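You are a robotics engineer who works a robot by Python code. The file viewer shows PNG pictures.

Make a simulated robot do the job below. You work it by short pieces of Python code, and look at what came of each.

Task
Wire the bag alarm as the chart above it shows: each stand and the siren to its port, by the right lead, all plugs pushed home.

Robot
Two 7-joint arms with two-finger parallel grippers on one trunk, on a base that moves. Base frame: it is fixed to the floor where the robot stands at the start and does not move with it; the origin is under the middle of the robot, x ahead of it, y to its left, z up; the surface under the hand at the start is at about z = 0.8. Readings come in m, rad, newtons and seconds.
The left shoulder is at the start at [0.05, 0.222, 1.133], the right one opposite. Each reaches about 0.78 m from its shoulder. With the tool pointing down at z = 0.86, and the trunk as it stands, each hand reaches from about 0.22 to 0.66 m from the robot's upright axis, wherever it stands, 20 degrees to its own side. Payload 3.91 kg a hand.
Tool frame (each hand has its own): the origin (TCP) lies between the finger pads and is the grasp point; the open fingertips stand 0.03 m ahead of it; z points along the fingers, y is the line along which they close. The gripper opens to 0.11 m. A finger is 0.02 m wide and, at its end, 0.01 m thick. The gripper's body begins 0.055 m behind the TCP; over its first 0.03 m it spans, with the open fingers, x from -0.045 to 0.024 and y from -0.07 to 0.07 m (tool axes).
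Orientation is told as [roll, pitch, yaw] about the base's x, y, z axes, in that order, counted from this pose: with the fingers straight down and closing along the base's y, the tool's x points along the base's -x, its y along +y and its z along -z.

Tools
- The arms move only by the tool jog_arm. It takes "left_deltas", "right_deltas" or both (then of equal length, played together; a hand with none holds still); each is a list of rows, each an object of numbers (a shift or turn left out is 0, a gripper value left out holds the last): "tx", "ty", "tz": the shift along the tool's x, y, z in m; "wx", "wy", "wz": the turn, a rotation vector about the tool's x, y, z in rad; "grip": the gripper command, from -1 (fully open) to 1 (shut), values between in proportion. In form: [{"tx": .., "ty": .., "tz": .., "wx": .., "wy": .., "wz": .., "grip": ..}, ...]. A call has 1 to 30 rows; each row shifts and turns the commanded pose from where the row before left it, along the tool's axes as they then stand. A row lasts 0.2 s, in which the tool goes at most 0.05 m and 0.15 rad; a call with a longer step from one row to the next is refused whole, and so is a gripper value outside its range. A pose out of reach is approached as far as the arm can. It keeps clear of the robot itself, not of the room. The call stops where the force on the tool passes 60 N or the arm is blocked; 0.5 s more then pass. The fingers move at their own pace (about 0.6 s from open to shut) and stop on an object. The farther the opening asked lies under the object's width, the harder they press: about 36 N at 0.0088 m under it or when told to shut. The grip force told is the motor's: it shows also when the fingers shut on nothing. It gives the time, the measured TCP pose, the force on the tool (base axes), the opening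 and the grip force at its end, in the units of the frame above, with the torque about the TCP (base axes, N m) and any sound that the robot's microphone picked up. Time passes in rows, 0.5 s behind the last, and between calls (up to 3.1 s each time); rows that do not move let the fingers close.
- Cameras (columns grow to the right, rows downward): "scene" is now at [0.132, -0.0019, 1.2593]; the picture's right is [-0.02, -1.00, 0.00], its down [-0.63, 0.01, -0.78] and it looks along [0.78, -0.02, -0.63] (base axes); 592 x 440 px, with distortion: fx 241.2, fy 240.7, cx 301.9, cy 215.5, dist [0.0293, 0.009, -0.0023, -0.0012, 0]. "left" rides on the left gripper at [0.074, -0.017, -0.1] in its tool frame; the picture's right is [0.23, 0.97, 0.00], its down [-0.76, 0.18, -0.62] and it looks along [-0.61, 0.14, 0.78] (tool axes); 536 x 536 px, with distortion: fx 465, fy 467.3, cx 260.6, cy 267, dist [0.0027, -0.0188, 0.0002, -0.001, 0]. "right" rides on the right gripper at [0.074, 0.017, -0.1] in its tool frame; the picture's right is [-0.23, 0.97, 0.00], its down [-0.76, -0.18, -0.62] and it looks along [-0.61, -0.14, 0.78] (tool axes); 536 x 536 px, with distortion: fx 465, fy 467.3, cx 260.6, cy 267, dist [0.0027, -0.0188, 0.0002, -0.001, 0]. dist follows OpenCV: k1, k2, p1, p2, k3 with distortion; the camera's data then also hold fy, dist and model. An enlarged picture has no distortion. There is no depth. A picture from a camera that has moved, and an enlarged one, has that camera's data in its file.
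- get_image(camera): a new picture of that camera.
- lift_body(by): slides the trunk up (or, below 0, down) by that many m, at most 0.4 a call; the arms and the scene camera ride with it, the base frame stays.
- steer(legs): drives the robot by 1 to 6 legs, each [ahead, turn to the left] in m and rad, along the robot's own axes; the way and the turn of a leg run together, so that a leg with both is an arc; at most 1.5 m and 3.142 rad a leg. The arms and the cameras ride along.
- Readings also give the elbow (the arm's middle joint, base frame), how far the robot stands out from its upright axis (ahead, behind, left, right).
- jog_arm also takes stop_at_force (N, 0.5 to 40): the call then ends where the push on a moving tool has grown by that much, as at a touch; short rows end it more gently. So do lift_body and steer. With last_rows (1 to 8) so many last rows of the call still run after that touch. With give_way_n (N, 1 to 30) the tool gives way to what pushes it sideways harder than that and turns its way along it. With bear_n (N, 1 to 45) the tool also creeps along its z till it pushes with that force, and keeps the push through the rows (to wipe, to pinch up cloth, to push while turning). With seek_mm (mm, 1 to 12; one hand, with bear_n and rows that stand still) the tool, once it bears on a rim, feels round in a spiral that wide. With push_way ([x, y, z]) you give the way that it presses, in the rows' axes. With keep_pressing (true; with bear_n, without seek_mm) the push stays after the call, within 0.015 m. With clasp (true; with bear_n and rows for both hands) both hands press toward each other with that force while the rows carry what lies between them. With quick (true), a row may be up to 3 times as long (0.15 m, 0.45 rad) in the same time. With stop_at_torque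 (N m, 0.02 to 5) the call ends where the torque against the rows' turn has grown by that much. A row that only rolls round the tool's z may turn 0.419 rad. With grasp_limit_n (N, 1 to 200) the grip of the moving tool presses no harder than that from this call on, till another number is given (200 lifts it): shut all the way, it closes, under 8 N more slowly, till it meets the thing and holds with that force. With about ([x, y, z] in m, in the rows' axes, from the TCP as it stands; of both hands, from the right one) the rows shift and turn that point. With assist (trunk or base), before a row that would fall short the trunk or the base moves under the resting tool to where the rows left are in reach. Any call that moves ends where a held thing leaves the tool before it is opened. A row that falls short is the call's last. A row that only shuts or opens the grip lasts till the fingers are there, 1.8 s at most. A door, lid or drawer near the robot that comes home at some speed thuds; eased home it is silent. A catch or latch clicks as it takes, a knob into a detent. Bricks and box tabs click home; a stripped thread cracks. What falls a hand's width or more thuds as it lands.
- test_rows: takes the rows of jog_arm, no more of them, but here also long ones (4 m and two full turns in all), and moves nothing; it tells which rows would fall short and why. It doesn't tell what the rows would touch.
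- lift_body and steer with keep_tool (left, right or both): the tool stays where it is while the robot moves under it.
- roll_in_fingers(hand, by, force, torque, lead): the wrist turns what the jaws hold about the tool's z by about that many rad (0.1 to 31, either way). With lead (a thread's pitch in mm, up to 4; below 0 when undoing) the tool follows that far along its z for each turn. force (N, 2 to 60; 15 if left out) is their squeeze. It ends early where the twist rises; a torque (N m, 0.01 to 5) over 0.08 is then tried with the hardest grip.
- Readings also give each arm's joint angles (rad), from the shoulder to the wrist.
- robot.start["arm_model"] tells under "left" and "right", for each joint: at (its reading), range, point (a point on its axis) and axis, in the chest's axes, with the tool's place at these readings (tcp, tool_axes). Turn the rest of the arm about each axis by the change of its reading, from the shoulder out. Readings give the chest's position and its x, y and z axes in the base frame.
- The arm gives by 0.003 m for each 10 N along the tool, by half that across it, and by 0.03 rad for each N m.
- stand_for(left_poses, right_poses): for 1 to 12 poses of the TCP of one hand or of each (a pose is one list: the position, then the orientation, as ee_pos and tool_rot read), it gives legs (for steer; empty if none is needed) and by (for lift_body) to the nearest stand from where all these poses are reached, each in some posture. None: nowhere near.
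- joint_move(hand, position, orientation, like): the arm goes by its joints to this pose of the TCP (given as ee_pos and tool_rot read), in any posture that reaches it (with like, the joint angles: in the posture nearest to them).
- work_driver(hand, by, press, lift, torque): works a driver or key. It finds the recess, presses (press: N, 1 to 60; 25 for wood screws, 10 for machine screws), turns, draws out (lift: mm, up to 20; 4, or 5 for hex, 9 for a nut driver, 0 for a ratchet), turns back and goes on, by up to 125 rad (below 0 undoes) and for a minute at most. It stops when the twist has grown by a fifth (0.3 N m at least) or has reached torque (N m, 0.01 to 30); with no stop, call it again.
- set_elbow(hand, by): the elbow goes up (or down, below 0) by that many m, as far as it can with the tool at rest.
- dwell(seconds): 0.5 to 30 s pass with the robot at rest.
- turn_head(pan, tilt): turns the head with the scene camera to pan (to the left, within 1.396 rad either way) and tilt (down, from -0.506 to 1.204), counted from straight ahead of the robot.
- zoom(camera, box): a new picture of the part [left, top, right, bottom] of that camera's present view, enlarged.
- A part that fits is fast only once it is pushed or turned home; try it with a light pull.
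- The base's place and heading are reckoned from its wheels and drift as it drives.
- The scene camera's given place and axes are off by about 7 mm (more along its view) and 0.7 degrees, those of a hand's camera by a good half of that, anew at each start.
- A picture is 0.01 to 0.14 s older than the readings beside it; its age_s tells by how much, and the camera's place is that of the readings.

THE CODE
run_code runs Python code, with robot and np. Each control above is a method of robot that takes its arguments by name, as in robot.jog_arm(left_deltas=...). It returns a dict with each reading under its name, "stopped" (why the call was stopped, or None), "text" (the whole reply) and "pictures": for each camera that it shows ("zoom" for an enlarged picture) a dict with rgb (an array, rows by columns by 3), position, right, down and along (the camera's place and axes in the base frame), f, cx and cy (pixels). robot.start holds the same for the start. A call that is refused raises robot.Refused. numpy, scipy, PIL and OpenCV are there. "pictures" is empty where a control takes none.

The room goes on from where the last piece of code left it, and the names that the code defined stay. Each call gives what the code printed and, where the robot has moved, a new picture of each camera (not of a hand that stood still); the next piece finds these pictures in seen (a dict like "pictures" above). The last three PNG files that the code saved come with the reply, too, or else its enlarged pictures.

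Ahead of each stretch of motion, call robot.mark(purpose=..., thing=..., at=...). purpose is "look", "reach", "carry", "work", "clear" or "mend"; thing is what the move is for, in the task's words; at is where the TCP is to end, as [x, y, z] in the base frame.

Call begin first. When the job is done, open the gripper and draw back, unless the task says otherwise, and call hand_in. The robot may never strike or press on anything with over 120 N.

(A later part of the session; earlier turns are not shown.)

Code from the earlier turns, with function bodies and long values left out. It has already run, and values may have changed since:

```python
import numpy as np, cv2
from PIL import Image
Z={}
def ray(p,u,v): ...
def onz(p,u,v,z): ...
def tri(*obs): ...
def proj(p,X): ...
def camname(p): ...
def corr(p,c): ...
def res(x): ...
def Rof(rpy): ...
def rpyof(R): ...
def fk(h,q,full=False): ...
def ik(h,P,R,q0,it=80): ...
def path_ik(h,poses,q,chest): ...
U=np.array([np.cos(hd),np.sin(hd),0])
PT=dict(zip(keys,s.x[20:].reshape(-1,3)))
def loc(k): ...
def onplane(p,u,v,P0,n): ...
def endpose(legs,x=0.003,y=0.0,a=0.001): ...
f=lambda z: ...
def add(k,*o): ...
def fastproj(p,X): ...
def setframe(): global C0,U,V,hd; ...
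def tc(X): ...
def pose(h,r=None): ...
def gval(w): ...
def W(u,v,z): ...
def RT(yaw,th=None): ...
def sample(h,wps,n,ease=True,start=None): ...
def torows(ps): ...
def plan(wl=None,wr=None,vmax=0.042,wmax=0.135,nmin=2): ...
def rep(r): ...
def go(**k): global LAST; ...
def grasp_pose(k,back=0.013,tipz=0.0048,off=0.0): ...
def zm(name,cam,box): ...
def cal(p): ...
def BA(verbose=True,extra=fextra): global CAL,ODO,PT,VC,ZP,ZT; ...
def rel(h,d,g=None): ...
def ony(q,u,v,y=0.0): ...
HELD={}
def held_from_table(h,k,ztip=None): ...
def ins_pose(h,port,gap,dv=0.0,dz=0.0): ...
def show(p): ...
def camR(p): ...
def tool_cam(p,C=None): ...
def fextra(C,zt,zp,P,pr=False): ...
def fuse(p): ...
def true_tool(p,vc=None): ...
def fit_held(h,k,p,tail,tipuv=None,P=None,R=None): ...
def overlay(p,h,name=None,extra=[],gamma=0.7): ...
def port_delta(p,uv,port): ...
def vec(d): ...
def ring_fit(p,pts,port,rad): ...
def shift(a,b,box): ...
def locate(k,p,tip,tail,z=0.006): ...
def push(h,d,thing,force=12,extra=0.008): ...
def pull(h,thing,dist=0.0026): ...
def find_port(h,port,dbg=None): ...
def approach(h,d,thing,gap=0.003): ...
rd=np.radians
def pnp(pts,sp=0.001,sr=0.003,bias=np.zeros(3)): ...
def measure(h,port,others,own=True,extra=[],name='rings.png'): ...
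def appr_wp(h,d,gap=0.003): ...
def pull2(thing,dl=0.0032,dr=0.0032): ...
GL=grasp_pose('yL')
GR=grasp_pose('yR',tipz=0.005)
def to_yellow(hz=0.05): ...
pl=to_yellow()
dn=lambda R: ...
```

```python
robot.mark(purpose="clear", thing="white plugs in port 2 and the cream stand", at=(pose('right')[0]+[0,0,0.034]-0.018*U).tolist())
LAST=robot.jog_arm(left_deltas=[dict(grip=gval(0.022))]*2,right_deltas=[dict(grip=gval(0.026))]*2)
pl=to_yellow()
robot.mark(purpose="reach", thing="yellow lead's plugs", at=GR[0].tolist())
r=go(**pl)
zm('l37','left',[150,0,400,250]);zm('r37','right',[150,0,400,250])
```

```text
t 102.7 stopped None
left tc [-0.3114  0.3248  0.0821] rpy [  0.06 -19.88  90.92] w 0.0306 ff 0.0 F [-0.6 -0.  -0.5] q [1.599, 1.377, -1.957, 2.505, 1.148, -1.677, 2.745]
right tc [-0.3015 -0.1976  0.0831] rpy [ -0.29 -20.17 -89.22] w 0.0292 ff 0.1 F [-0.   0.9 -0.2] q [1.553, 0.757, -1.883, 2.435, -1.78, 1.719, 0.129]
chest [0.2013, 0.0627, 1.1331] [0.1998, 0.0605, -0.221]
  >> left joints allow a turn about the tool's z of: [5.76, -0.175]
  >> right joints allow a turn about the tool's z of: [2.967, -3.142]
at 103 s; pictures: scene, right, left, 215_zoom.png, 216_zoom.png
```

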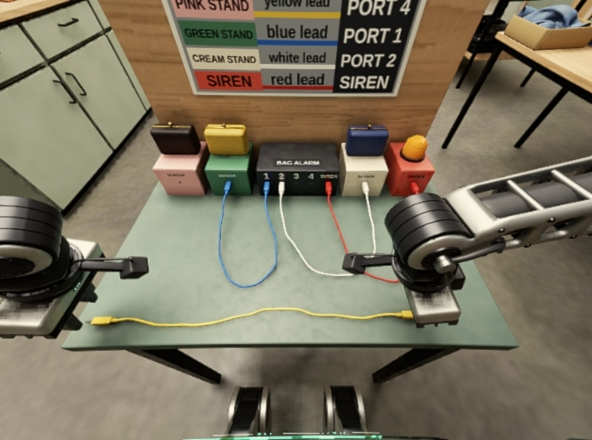

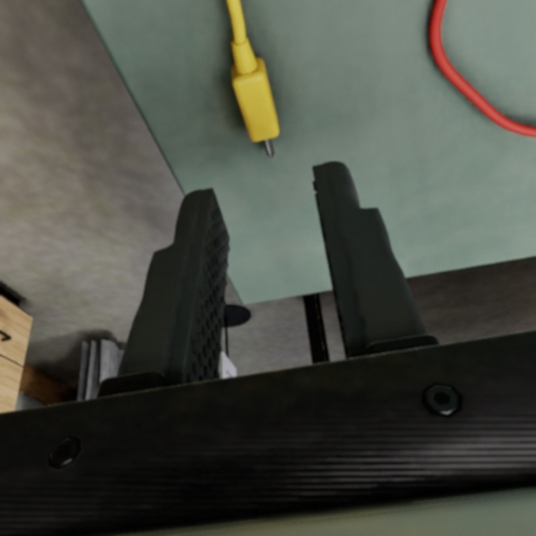

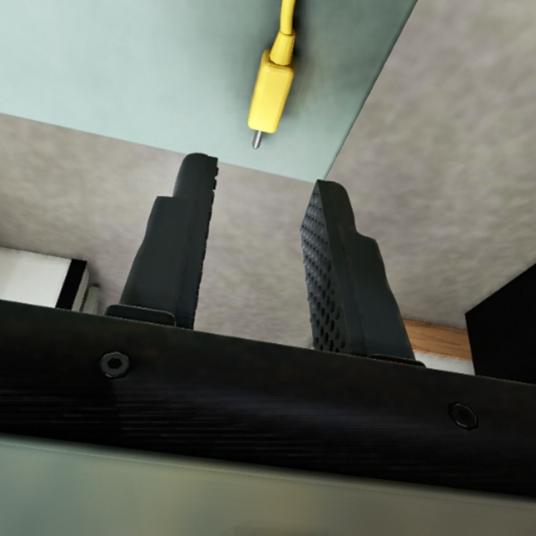

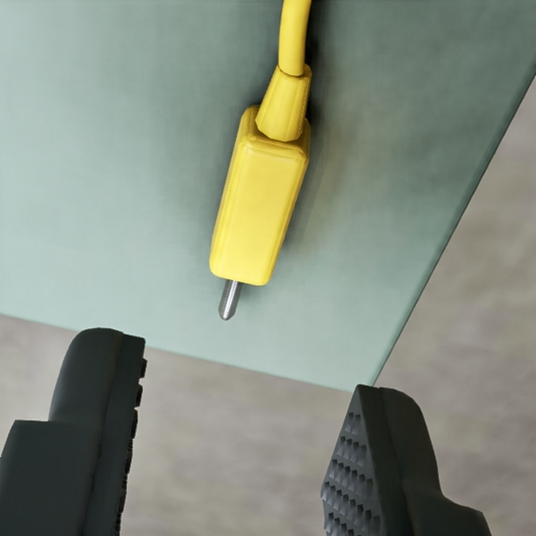

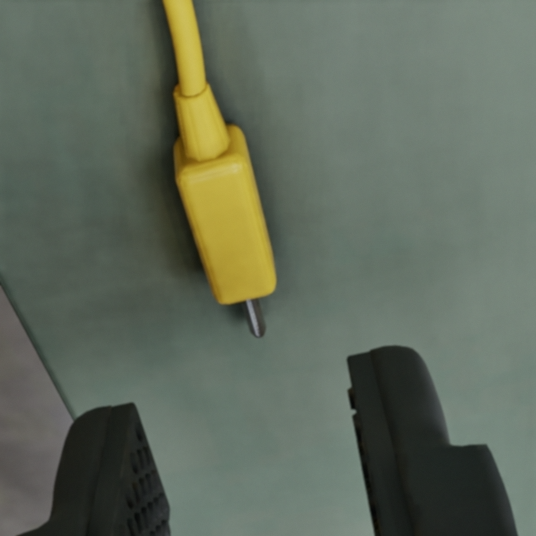

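```python
PtL,_=pnp([(Z['l37'],PT['yL_tip'],(226,317),0.0006),(Z['l37'],PT['yL_tail'],(293,70),0.0006)])
PtR,_=pnp([(Z['r37'],PT['yR_tip'],(258.5,334),0.0006),(Z['r37'],PT['yR_tail'],(192,90),0.0006)])
tl=pose('left')[0]+GL[0]-PtL;tr=pose('right')[0]+GR[0]-PtR;print(tc(tl),tc(tr))
pl=plan([(1,tl,GL[1],0.026)],[(1,tr,GR[1],0.026)],vmax=0.018)
robot.mark(purpose="reach", thing="yellow lead's plugs", at=GR[0].tolist())
r=go(**pl)
zm('l38','left',[170,90,350,270]);zm('r38','right',[170,90,350,270])
```

```text
left pnp tool [-0.3114  0.3249  0.0827] read [-0.3114  0.3248  0.0821] rpy [  0.0051 -19.8027  90.9242] res [-0.3  0.1  0.2  0.   0.1  0.2  0.2 -0.1 -0.1  0. ]
right pnp tool [-0.3023 -0.1969  0.0835] read [-0.3015 -0.1976  0.0831] rpy [ -0.3144 -20.1194 -89.1902] res [ 0.   0.3 -0.5 -0.6 -0.5  1.  -0.3  0.1 -0.1 -0.2]
[-0.3107  0.3246  0.0324] [-0.3022 -0.1998  0.0328]
t 104.0 stopped None
left tc [-0.3096  0.3231  0.0329] rpy [  0.17 -20.    91.5 ] w 0.0265 ff 0.0 F [-0.3  0.2 -0.4] q [1.511, 1.299, -2.082, 2.417, 1.0, -1.548, 2.815]
right tc [-0.3035 -0.2002  0.0343] rpy [  0.23 -19.71 -89.39] w 0.0264 ff 0.1 F [0.8 0.1 0.5] q [1.436, 0.742, -1.977, 2.374, -1.969, 1.648, 0.131]
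chest [0.2012, 0.0627, 1.1335] [0.1998, 0.0605, -0.221]
  >> left joints allow a turn about the tool's z of: [5.934, -0.175]
  >> right joints allow a turn about the tool's z of: [2.967, -3.316]
at 104 s; pictures: scene, right, left, 219_zoom.png, 220_zoom.png
```

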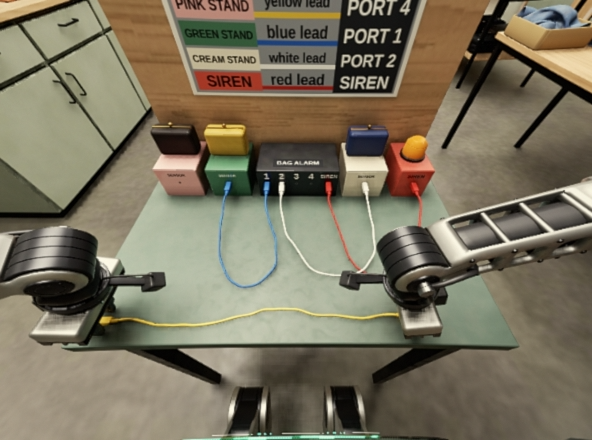

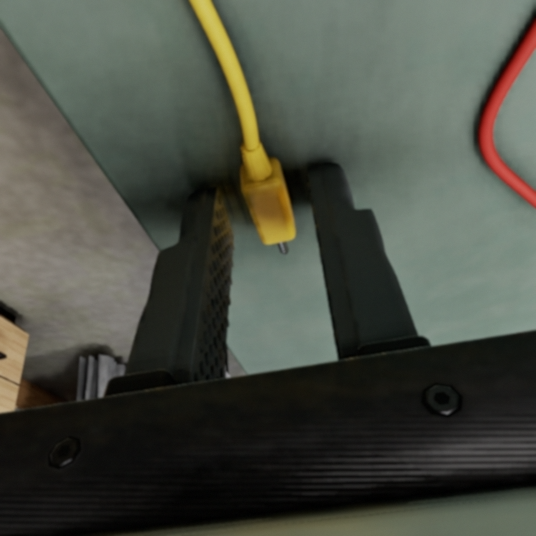

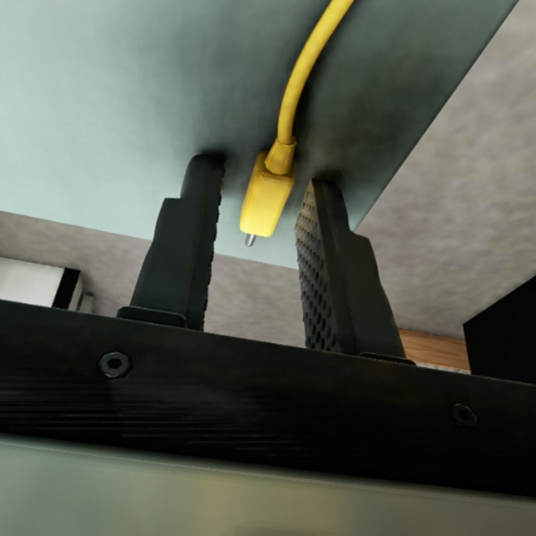

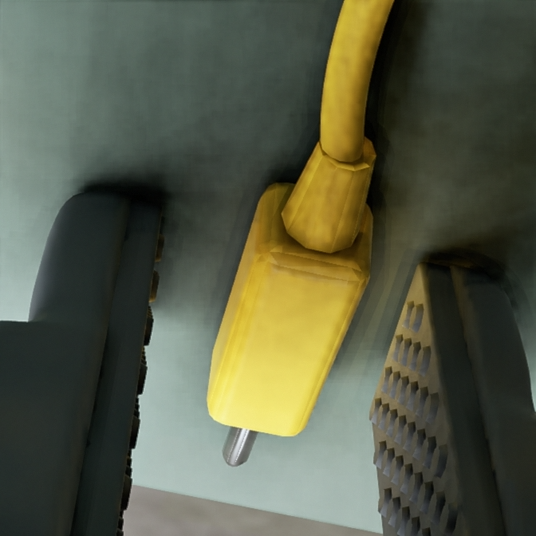

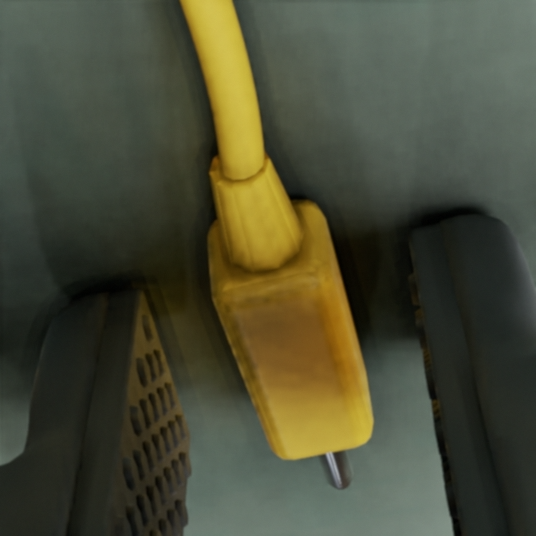

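```python
PtL,RtL=pnp([(Z['l38'],PT['yL_tip'],(234,460),0.0006),(Z['l38'],PT['yL_tail'],(346,150),0.0006)])
PtR,RtR=pnp([(Z['r38'],PT['yR_tip'],(340,483),0.0006),(Z['r38'],PT['yR_tail'],(241,167),0.0006)])
cl=[dict(grip=gval(0.015)),dict(grip=1.0),dict(grip=1.0)]
r=go(left_deltas=cl,right_deltas=cl)
zm('l39','left',[170,90,350,270]);zm('r39','right',[170,90,350,270])
```

```text
left pnp tool [-0.3093  0.3238  0.0334] read [-0.3096  0.3231  0.0329] rpy [  0.0633 -19.8812  91.4883] res [-0.1 -0.1  0.   0.   0.2 -0.1 -0.1  0.  -0.   0. ]
right pnp tool [-0.3034 -0.1991  0.0333] read [-0.3035 -0.2002  0.0343] rpy [  0.2695 -19.6719 -89.4103] res [ 0.2  0.1 -0.4 -0.8  0.1  1.  -0.8  0.   0.  -0. ]
t 105.0 stopped None
left tc [-0.3099  0.3231  0.0329] rpy [  0.11 -20.17  91.38] w 0.0107 ff 35.4 F [-0.2  0.5  0.4] q [1.51, 1.295, -2.082, 2.419, 0.997, -1.553, 2.82]
right tc [-0.3034 -0.2002  0.0341] rpy [  0.34 -19.6  -89.39] w 0.0105 ff 35.6 F [-0.1 -0.2  0. ] q [1.436, 0.742, -1.979, 2.374, -1.97, 1.648, 0.133]
chest [0.2013, 0.0627, 1.1335] [0.1998, 0.0605, -0.221]
  >> left joints allow a turn about the tool's z of: [5.934, -0.175]
  >> right joints allow a turn about the tool's z of: [2.967, -3.316]
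at 105 s; pictures: scene, right, left, 223_zoom.png, 224_zoom.png
```

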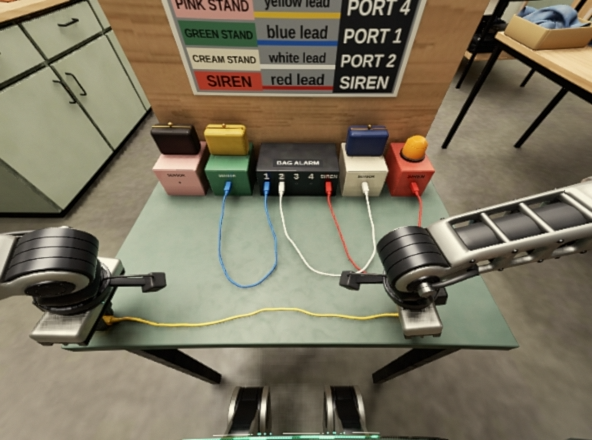

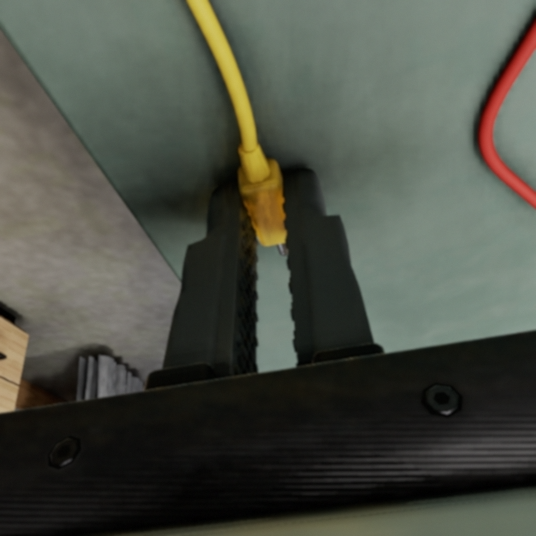

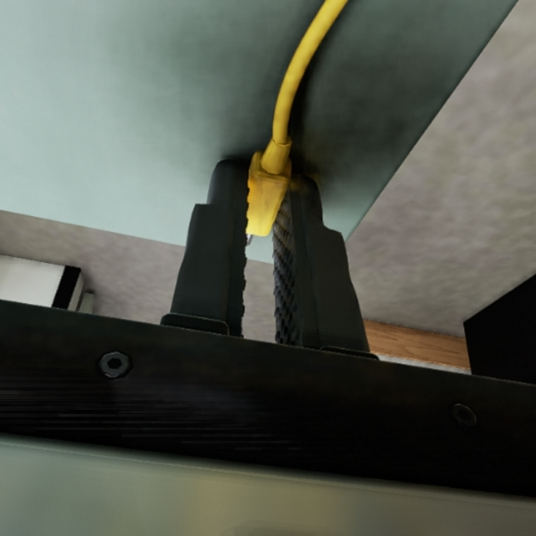

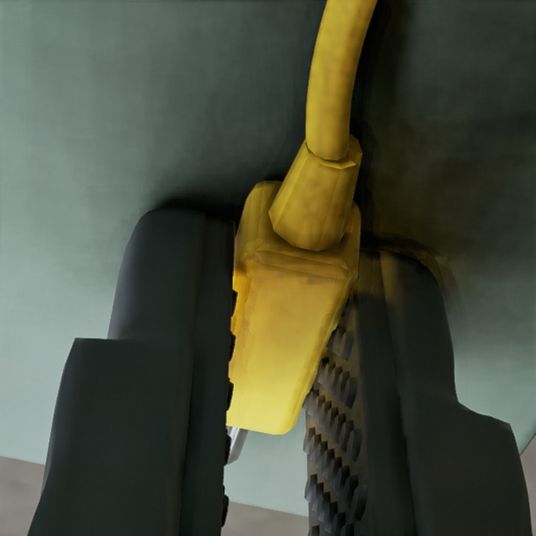

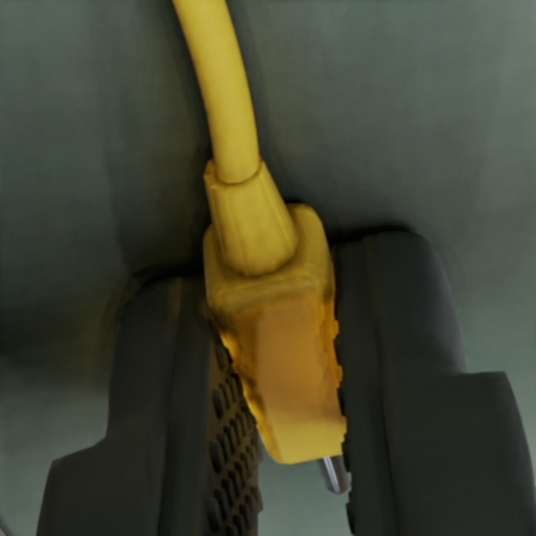

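```python
fit_held('left','yL',Z['l39'],(331,147),P=PtL,R=RtL);fit_held('right','yR',Z['r39'],(235,171),(339,488),P=PtR,R=RtR)
PLp=ins_pose('left','p_pink',0.033,dv=-0.0105);PRp=ins_pose('right','p4',0.033,dv=0.009)
wl=[(0.25,W(-0.27,0.315,0.095),RT(rd(70))),(0.58,W(-0.165,0.29,0.135),RT(rd(32))),(0.84,W(-0.09,0.278,0.102),RT(rd(7))),(1,PLp[0],PLp[1])]
wr=[(0.25,W(-0.265,-0.155,0.095),RT(rd(-69))),(0.58,W(-0.165,-0.075,0.135),RT(rd(-32))),(0.84,W(-0.09,-0.03,0.104),RT(rd(-7))),(1,PRp[0],PRp[1])]
pl=plan(wl,wr,vmax=0.04,wmax=0.148);t=robot.test_rows(**pl)['text'];print(len(pl['left_deltas']),t)
assert 'every row is in reach' in t
robot.mark(purpose="carry", thing="yellow lead's plugs to the pink stand and port 4", at=PRp[0].tolist())
r=go(**pl)
zm('l40','left',[170,110,400,340]);zm('r40','right',[170,110,400,340])
overlay(Z['l40'],'left');overlay(Z['r40'],'right')
```

```text
left prior [-0.0266  0.0012  0.0389] fit [-0.027   0.0001  0.0387] [-0.  -0.1 -0.4  0.1 -0.2]
right prior [-0.026   0.0003  0.0383] fit [-0.0264 -0.0001  0.0374] [ 0.4  0.2 -0.6 -0.6 -0.4 -0.2 -0.9]
19 every row is in reach
t 109.3 stopped None
left tc [-0.073   0.2771  0.076 ] rpy [  0.   -20.11   0.05] w 0.0107 ff 35.9 F [-0.1 -0.2 -0.5] q [1.614, 1.009, -1.906, 1.819, 1.229, -1.047, 0.923]
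right tc [-0.0694 -0.025   0.072 ] rpy [ -0.11 -19.77   0.28] w 0.0105 ff 36.0 F [ 0.5  0.3 -0.8] q [1.566, 0.284, -1.848, 1.6, -1.943, 1.227, -1.709]
chest [0.2012, 0.0619, 1.1355] [0.1998, 0.0605, -0.221]
  >> left joints allow a turn about the tool's z of: [4.014, -2.094]
  >> right joints allow a turn about the tool's z of: [5.236, -1.396]
at 109 s; pictures: scene, right, left, left_ov.png, right_ov.png
```

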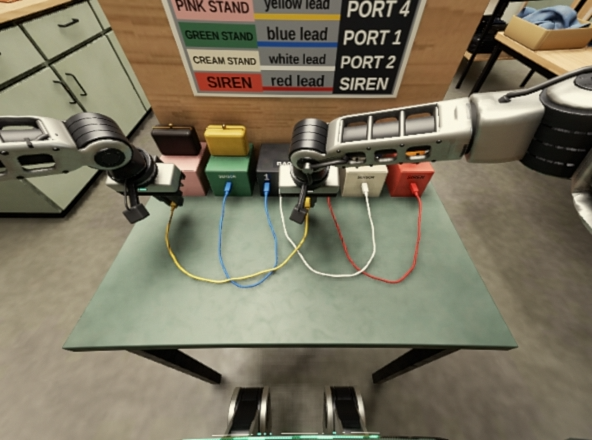

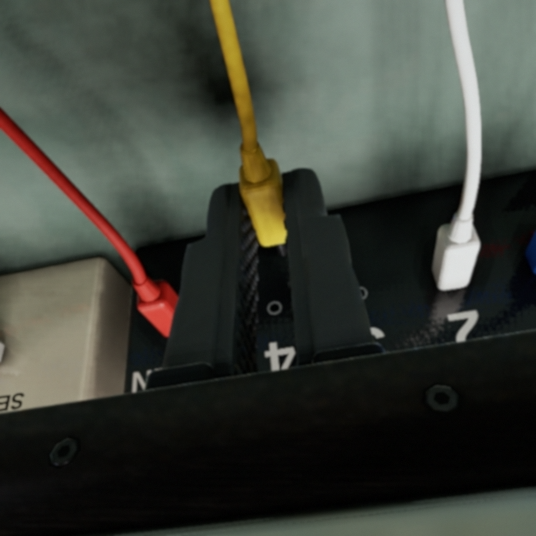

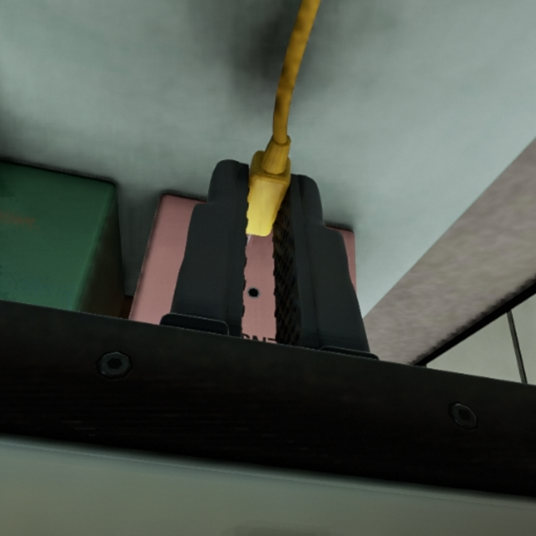

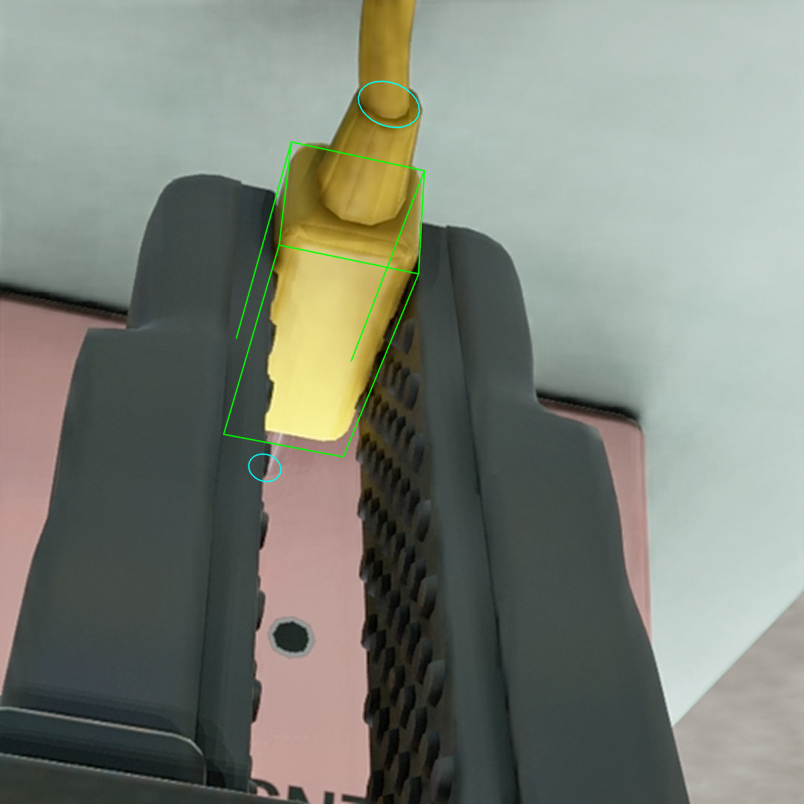

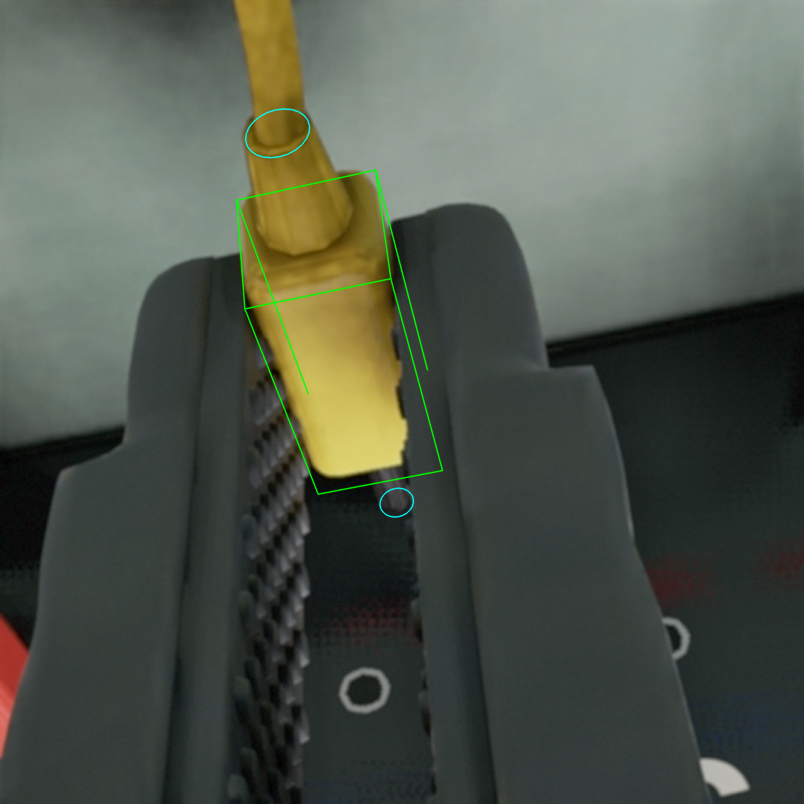

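```python
dl=measure('left','p_pink',[],name='rl.png');dr=measure('right','p4',[],name='rr.png')
assert abs(dl[0]-0.034)<0.005 and abs(dr[0]-0.034)<0.005 and abs(dl[2])<0.005 and abs(dr[2])<0.005
wl=appr_wp('left',dl);wr=appr_wp('right',dr);pl=plan(wl,wr,vmax=0.011)
robot.mark(purpose="carry", thing="yellow lead's plugs to the pink stand and port 4", at=wr[-1][1].tolist())
r=go(**pl)
p=zm('r41','right',[235,205,325,295]);d=measure('right','p4',['p3'],own=False,name='rr.png')
H=HELD['right'];overlay(p,'right',extra=[(H['tip']+d[0]*H['ax'],0.0029)],gamma=0.55)
```

```text
left pnp tool [-0.0741  0.2772  0.0751] read [-0.073   0.2771  0.076 ] rpy [ -0.021  -20.0929   0.0152] res [-0.  -0.  -0.2 -0.4 -0.2  0.1 -0.1  0. ]
port - tip (u,v,z) mm [35.4521 10.3669 -0.2715]
right pnp tool [-0.071  -0.0245  0.071 ] read [-0.0694 -0.025   0.072 ] rpy [ -0.1396 -19.7618   0.2943] res [ 0.  -0.1 -0.4  0.5 -1.1  0.3  0.  -0. ]
port - tip (u,v,z) mm [ 33.4976 -10.1053   3.0232]
t 110.5 stopped None
left tc [-0.0405  0.2864  0.0754] rpy [  0.   -20.11   0.05] w 0.0107 ff 36.1 F [-0.7  0.3 -0.7] q [1.649, 0.942, -1.934, 1.665, 1.323, -1.012, 0.817]
right tc [-0.0409 -0.034   0.0765] rpy [  0.   -20.34  -0.18] w 0.0105 ff 36.1 F [ 0.4 -0.5  0.3] q [1.581, 0.281, -1.843, 1.497, -1.899, 1.203, -1.803]
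chest [0.2003, 0.0615, 1.1301] [0.1998, 0.0605, -0.221]
  >> left joints allow a turn about the tool's z of: [3.84, -2.269]
  >> right joints allow a turn about the tool's z of: [5.411, -1.222]
right pnp tool [-0.0417 -0.0335  0.0756] read [-0.0409 -0.034   0.0765] rpy [ -0.0539 -20.3312  -0.2043] res [ 0.1 -0.1 -0.2  0.6 -0.3  0.1  0.1 -0.1]
port - tip (u,v,z) mm [ 4.0272 -0.8399 -1.9525]
at 110 s; pictures: scene, right, left, rl.png, rr.png, right_ov.png
```

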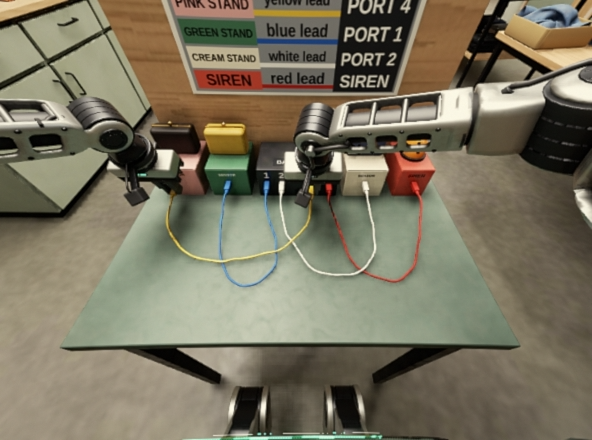

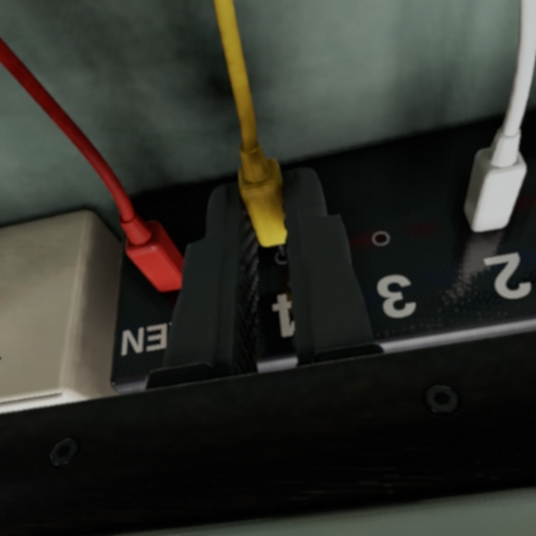

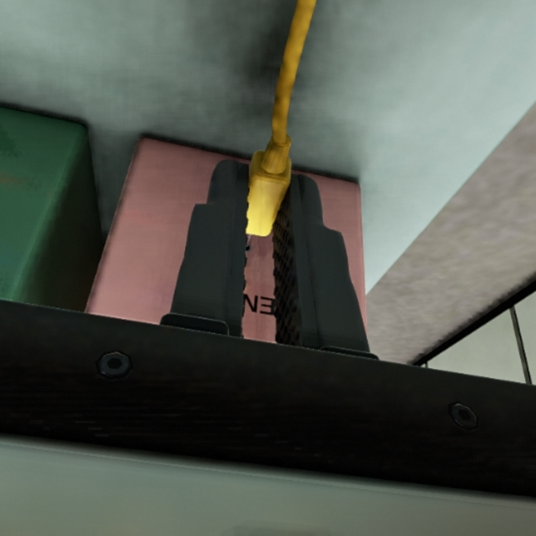

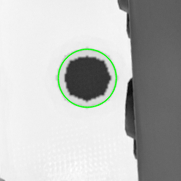

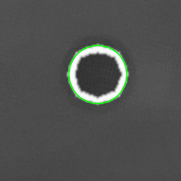

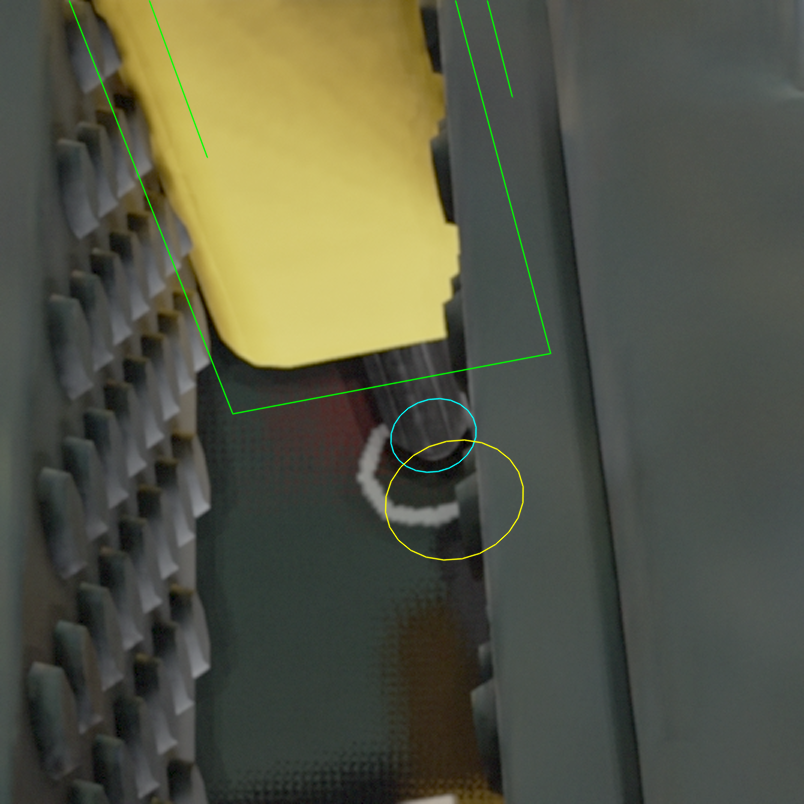

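```python
push('right',np.array([0.004,-0.0008,-0.0019]),"yellow lead's plug into port 4",force=22,extra=0.016)
p=zm('l42','left',[205,200,295,290]);d=measure('left','p_pink',[],own=False,extra=[(p,PT['p_pink'],fastproj(cal(p),PT['p_pink']),1.0)])
H=HELD['left'];overlay(p,'left',extra=[(H['tip']+d[0]*H['ax'],0.0029)],gamma=0.7)
```

```text
t 114.3 stopped stopped in row 17 (right hand): the force on the tool changed by as much as was asked; the commanded pose now lies on the row's line, as far along as the tool got
left tc [-0.0405  0.2865  0.0752] rpy [  0.   -20.17   0.05] w 0.0107 ff 36.8 F [-1.  -1.1  0.2] q [1.648, 0.942, -1.934, 1.663, 1.323, -1.011, 0.817]
right tc [-0.022  -0.0336  0.0744] rpy [ -0.4  -19.6   -0.01] w 0.0105 ff 36.3 F [-4.8 -1.2  3.1] q [1.569, 0.253, -1.833, 1.396, -1.862, 1.194, -1.888]
chest [0.1999, 0.0616, 1.13] [0.2, 0.0604, -0.221]
  >> right joints allow a turn about the tool's z of: [5.411, -1.047]
  >> heard: snap
  >> stopped in row 17 (right hand): the force on the tool changed by as much as was asked; the commanded pose now lies on the row's line, as far along as the tool got
tip [ 0.0154 -0.0339  0.048 ] tip moved mm [18.5624  0.2318 -2.5875] expected 18.000000000000004 moment [-0.02, 0.08, -0.01]
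left pnp tool [-0.0414  0.2872  0.0754] read [-0.0405  0.2865  0.0752] rpy [ -0.0174 -20.0968   0.0561] res [ 0.  0.  0.  0.  0. -0.  0. -0.]
port - tip (u,v,z) mm [ 2.8393  0.3758 -0.5395]
at 114 s; pictures: scene, right, left_ov.png
```

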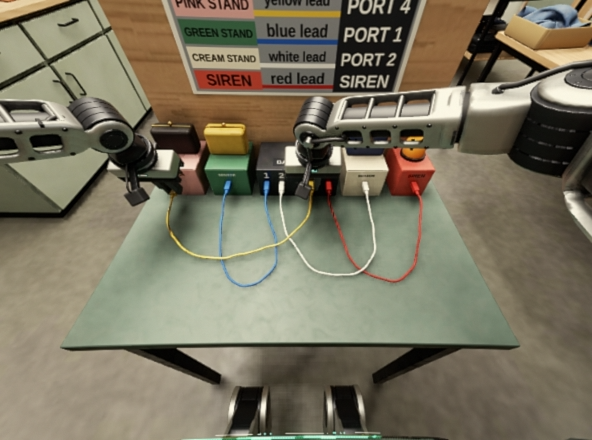

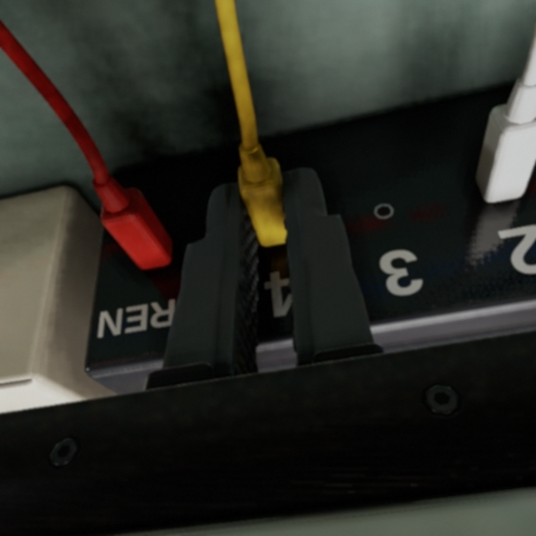

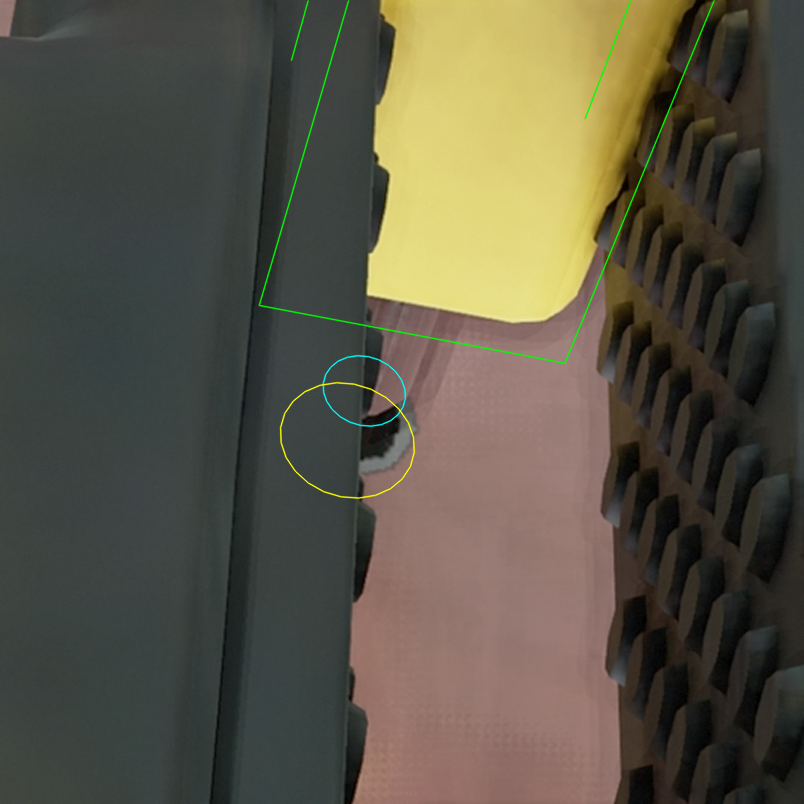

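```python
push('left',np.array([0.0028,-0.0001,-0.0010]),"yellow lead's plug into the pink stand",force=22,extra=0.016)
p=zm('l43','left',[170,110,350,290]);zm('r43','right',[180,110,360,290])
```

```text
t 118.2 stopped stopped in row 17 (left hand): the force on the tool changed by as much as was asked; the commanded pose now lies on the row's line, as far along as the tool got
left tc [-0.0223  0.2866  0.0751] rpy [  0.17 -19.37   0.17] w 0.0107 ff 35.4 F [-5.3  2.2  2.4] q [1.627, 0.888, -1.908, 1.566, 1.37, -1.021, 0.757]
right tc [-0.0224 -0.0338  0.074 ] rpy [  0.06 -20.17  -0.01] w 0.0105 ff 36.1 F [-3.3  1.   1.7] q [1.567, 0.258, -1.834, 1.408, -1.876, 1.183, -1.878]
chest [0.1986, 0.0612, 1.1294] [0.2, 0.0604, -0.221]
  >> left joints allow a turn about the tool's z of: [3.665, -2.269]
  >> heard: snap
  >> stopped in row 17 (left hand): the force on the tool changed by as much as was asked; the commanded pose now lies on the row's line, as far along as the tool got
tip [0.016  0.2869 0.0475] tip moved mm [17.8608  0.3172 -0.6379] expected 16.8 moment [0.04, 0.06, 0.03]
at 118 s; pictures: scene, left, 245_zoom.png, 246_zoom.png
```

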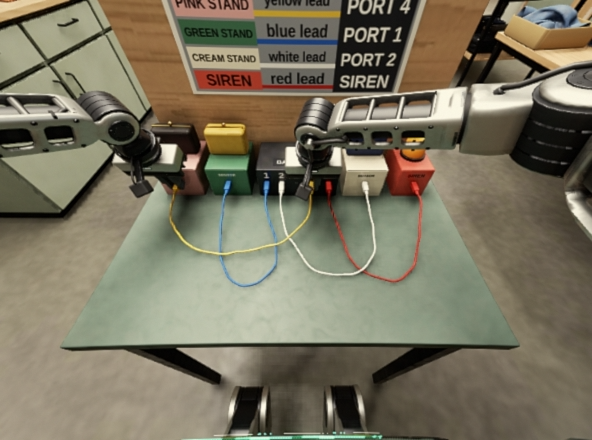

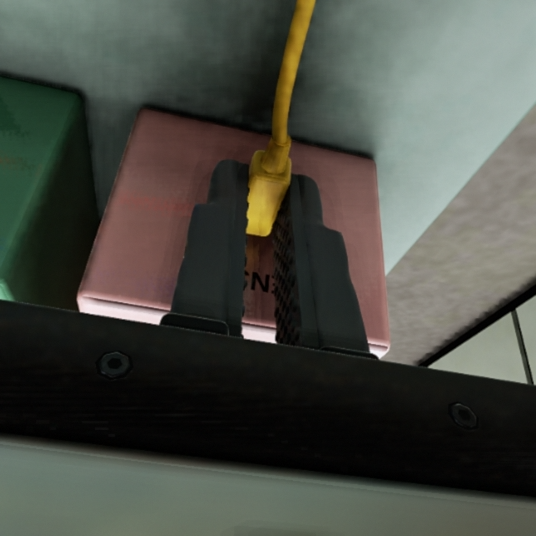

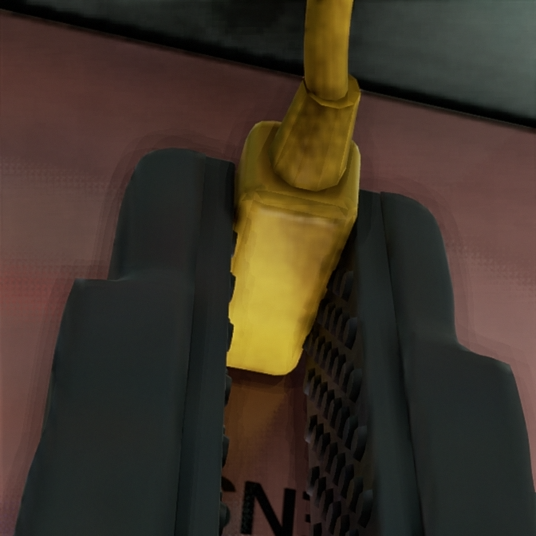

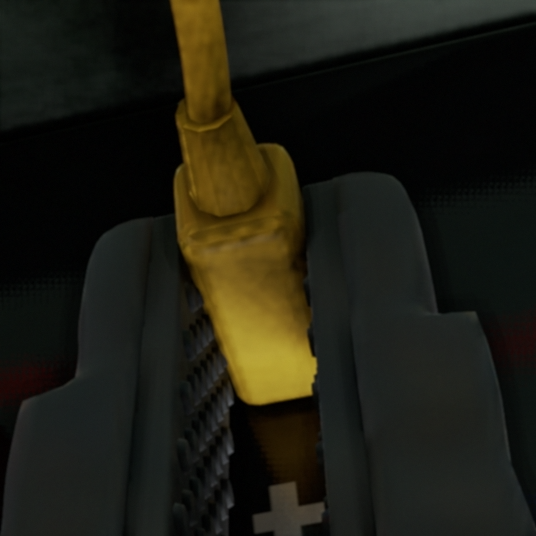

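```python
pull2("light pull on both yellow plugs",0.0034,0.003)
```

```text
t 119.5 stopped None
left tc [-0.0216  0.2861  0.0744] rpy [  0.11 -20.45   0.05] w 0.0107 ff 35.8 F [2.5 2.2 0.1] q [1.625, 0.901, -1.909, 1.59, 1.337, -1.009, 0.785]
right tc [-0.0236 -0.0349  0.0761] rpy [  0.06 -20.63   0.05] w 0.0105 ff 35.6 F [0.4 2.  3.5] q [1.569, 0.264, -1.836, 1.421, -1.885, 1.182, -1.868]
chest [0.2, 0.0626, 1.1314] [0.1999, 0.0605, -0.221]
  >> left joints allow a turn about the tool's z of: [3.665, -2.269]
  >> right joints allow a turn about the tool's z of: [5.411, -1.047]
left tip moved mm [ 1.1623 -0.6837  0.0316]
right tip moved mm [-0.9759 -1.0577  2.4024]
at 120 s; pictures: scene
```

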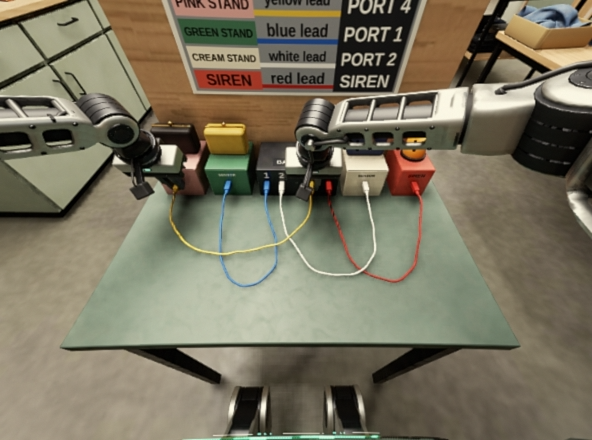

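```python
zm('r44','right',[180,110,360,290])
print(shift(Z['r43']['rgb'],Z['r44']['rgb'],(250,470,325,535)),shift(Z['r43']['rgb'],Z['r44']['rgb'],(380,10,530,110)))
dr_=measure('right','p4',['p3'],own=False,name='rr.png')
Image.fromarray(np.hstack([np.clip(255*(Z[n]['rgb']/255.)**0.6,0,255).astype(np.uint8) for n in('r43','r44')])).save('cmp.png')
```

```text
[0.4127 0.945 ] [-2.3864 -0.6973]
right pnp tool [-0.0243 -0.0344  0.0744] read [-0.0236 -0.0349  0.0761] rpy [  0.0662 -20.5809  -0.0178] res [-0.  -0.1 -0.4  0.1 -0.6  0.1 -0.  -0.1]
port - tip (u,v,z) mm [-13.5497  -0.1614  -0.9003]
at 120 s; pictures: rr.png, cmp.png
```

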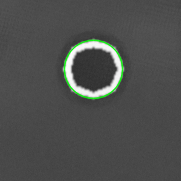

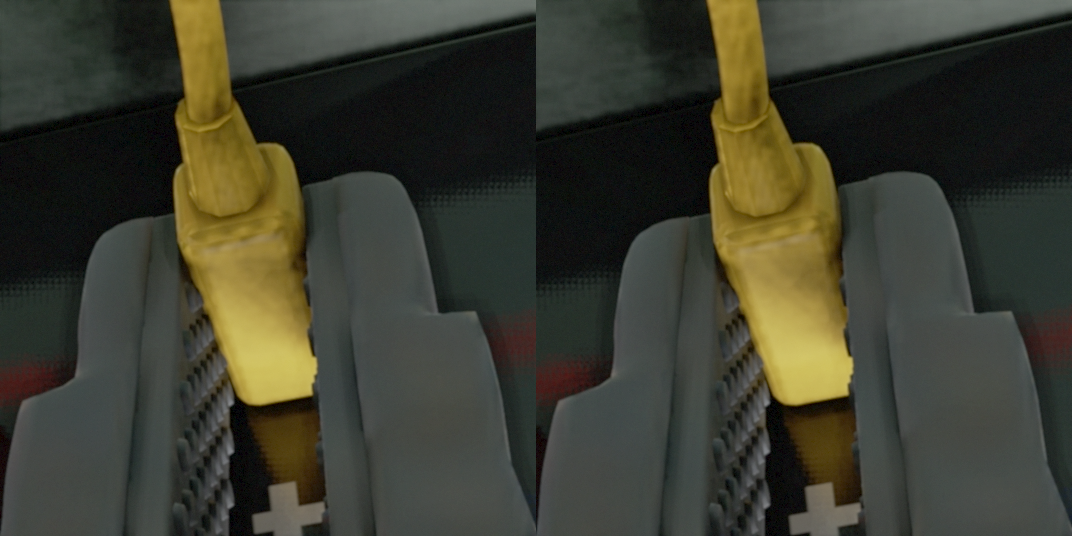

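```python
robot.mark(purpose="work", thing="light pull on the yellow plug in port 4", at=(pose('right')[0]-0.001*U).tolist())
r=go(right_deltas=[rel('right',-0.0011*U+[0,0,0.0003])]+[{}]*3)
zm('r45','right',[180,110,360,290])
print(shift(Z['r43']['rgb'],Z['r45']['rgb'],(250,470,325,535)))
```

```text
t 120.4 stopped None
left tc [-0.0216  0.2861  0.0744] rpy [  0.11 -20.45   0.05] w 0.0107 ff 36.0 F [2.  1.3 0.2] q [1.627, 0.901, -1.909, 1.59, 1.337, -1.009, 0.787]
right tc [-0.0236 -0.0348  0.076 ] rpy [  0.06 -20.63   0.05] w 0.0105 ff 36.4 F [2.4 1.5 2.2] q [1.571, 0.264, -1.836, 1.421, -1.887, 1.183, -1.864]
chest [0.2002, 0.0625, 1.1313] [0.1998, 0.0605, -0.221]
  >> right joints allow a turn about the tool's z of: [5.411, -1.047]
[0.3425 1.1204]
at 120 s; pictures: scene, 254_zoom.png
```

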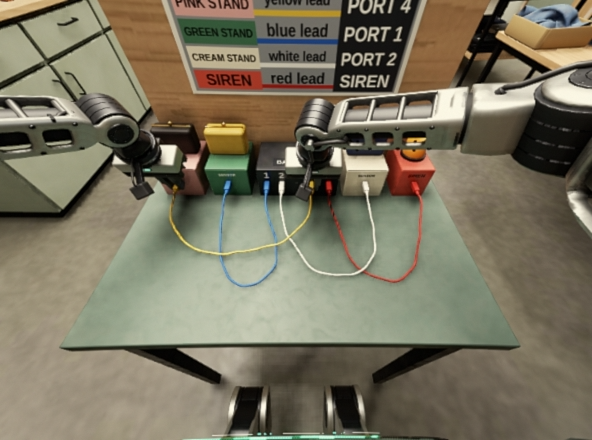

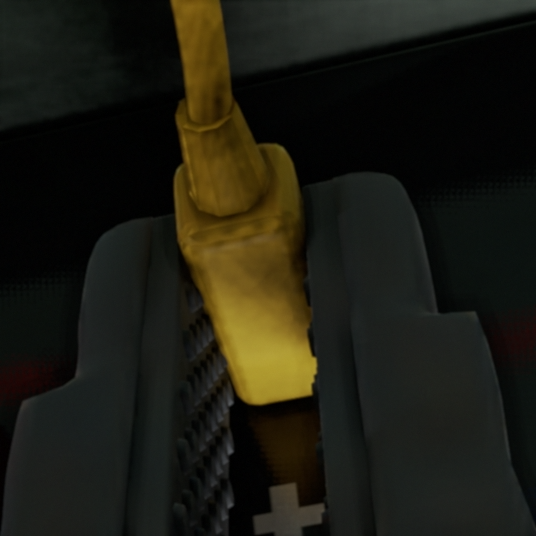

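```python
endL=W(-0.18,0.34,0.23);endR=W(-0.18,-0.33,0.23)
robot.mark(purpose="clear", thing="yellow plugs and the bag alarm", at=endR.tolist())
LAST=robot.jog_arm(left_deltas=[dict(grip=gval(0.026))]*2,right_deltas=[dict(grip=gval(0.024))]*2)
PL,_=pose('left');PR,_=pose('right')
wl=[(0.2,PL-0.02*U+[0,0,0.036],RT(0),0.026),(0.45,W(-0.085,0.30,0.16),RT(0),0.05),(1,endL,RT(0),0.11)]
wr=[(0.2,PR-0.02*U+[0,0,0.036],RT(0),0.024),(0.45,W(-0.085,-0.10,0.16),RT(0),0.05),(1,endR,RT(0),0.11)]
pl=plan(wl,wr,vmax=0.048);t=robot.test_rows(**pl)['text'];print(len(pl['left_deltas']),t)
assert 'every row is in reach' in t
r=go(**pl)
zm('f1','scene',[150,140,260,222]);zm('f2','scene',[245,140,345,215]);zm('f3','scene',[335,135,445,217])
```

```text
12 every row is in reach
t 124.1 stopped None
left tc [-0.1796  0.3421  0.2278] rpy [ -0.11 -20.34  -0.24] w 0.11 ff 0.0 F [ 0.7  0.1 -0.5] q [1.997, 1.471, -1.738, 2.185, 1.524, -1.484, 0.703]
right tc [-0.1806 -0.3286  0.2299] rpy [  0.4  -19.94   0.22] w 0.1102 ff 0.0 F [0.1 0.  0.3] q [1.923, 1.445, -1.649, 2.218, -1.613, 1.51, -2.365]
chest [0.2001, 0.0624, 1.1317] [0.1998, 0.0605, -0.221]
  >> left joints allow a turn about the tool's z of: [3.665, -2.269]
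  >> right joints allow a turn about the tool's z of: [5.236, -0.524]
at 124 s; pictures: scene, right, left, 259_zoom.png, 260_zoom.png, 261_zoom.png
```

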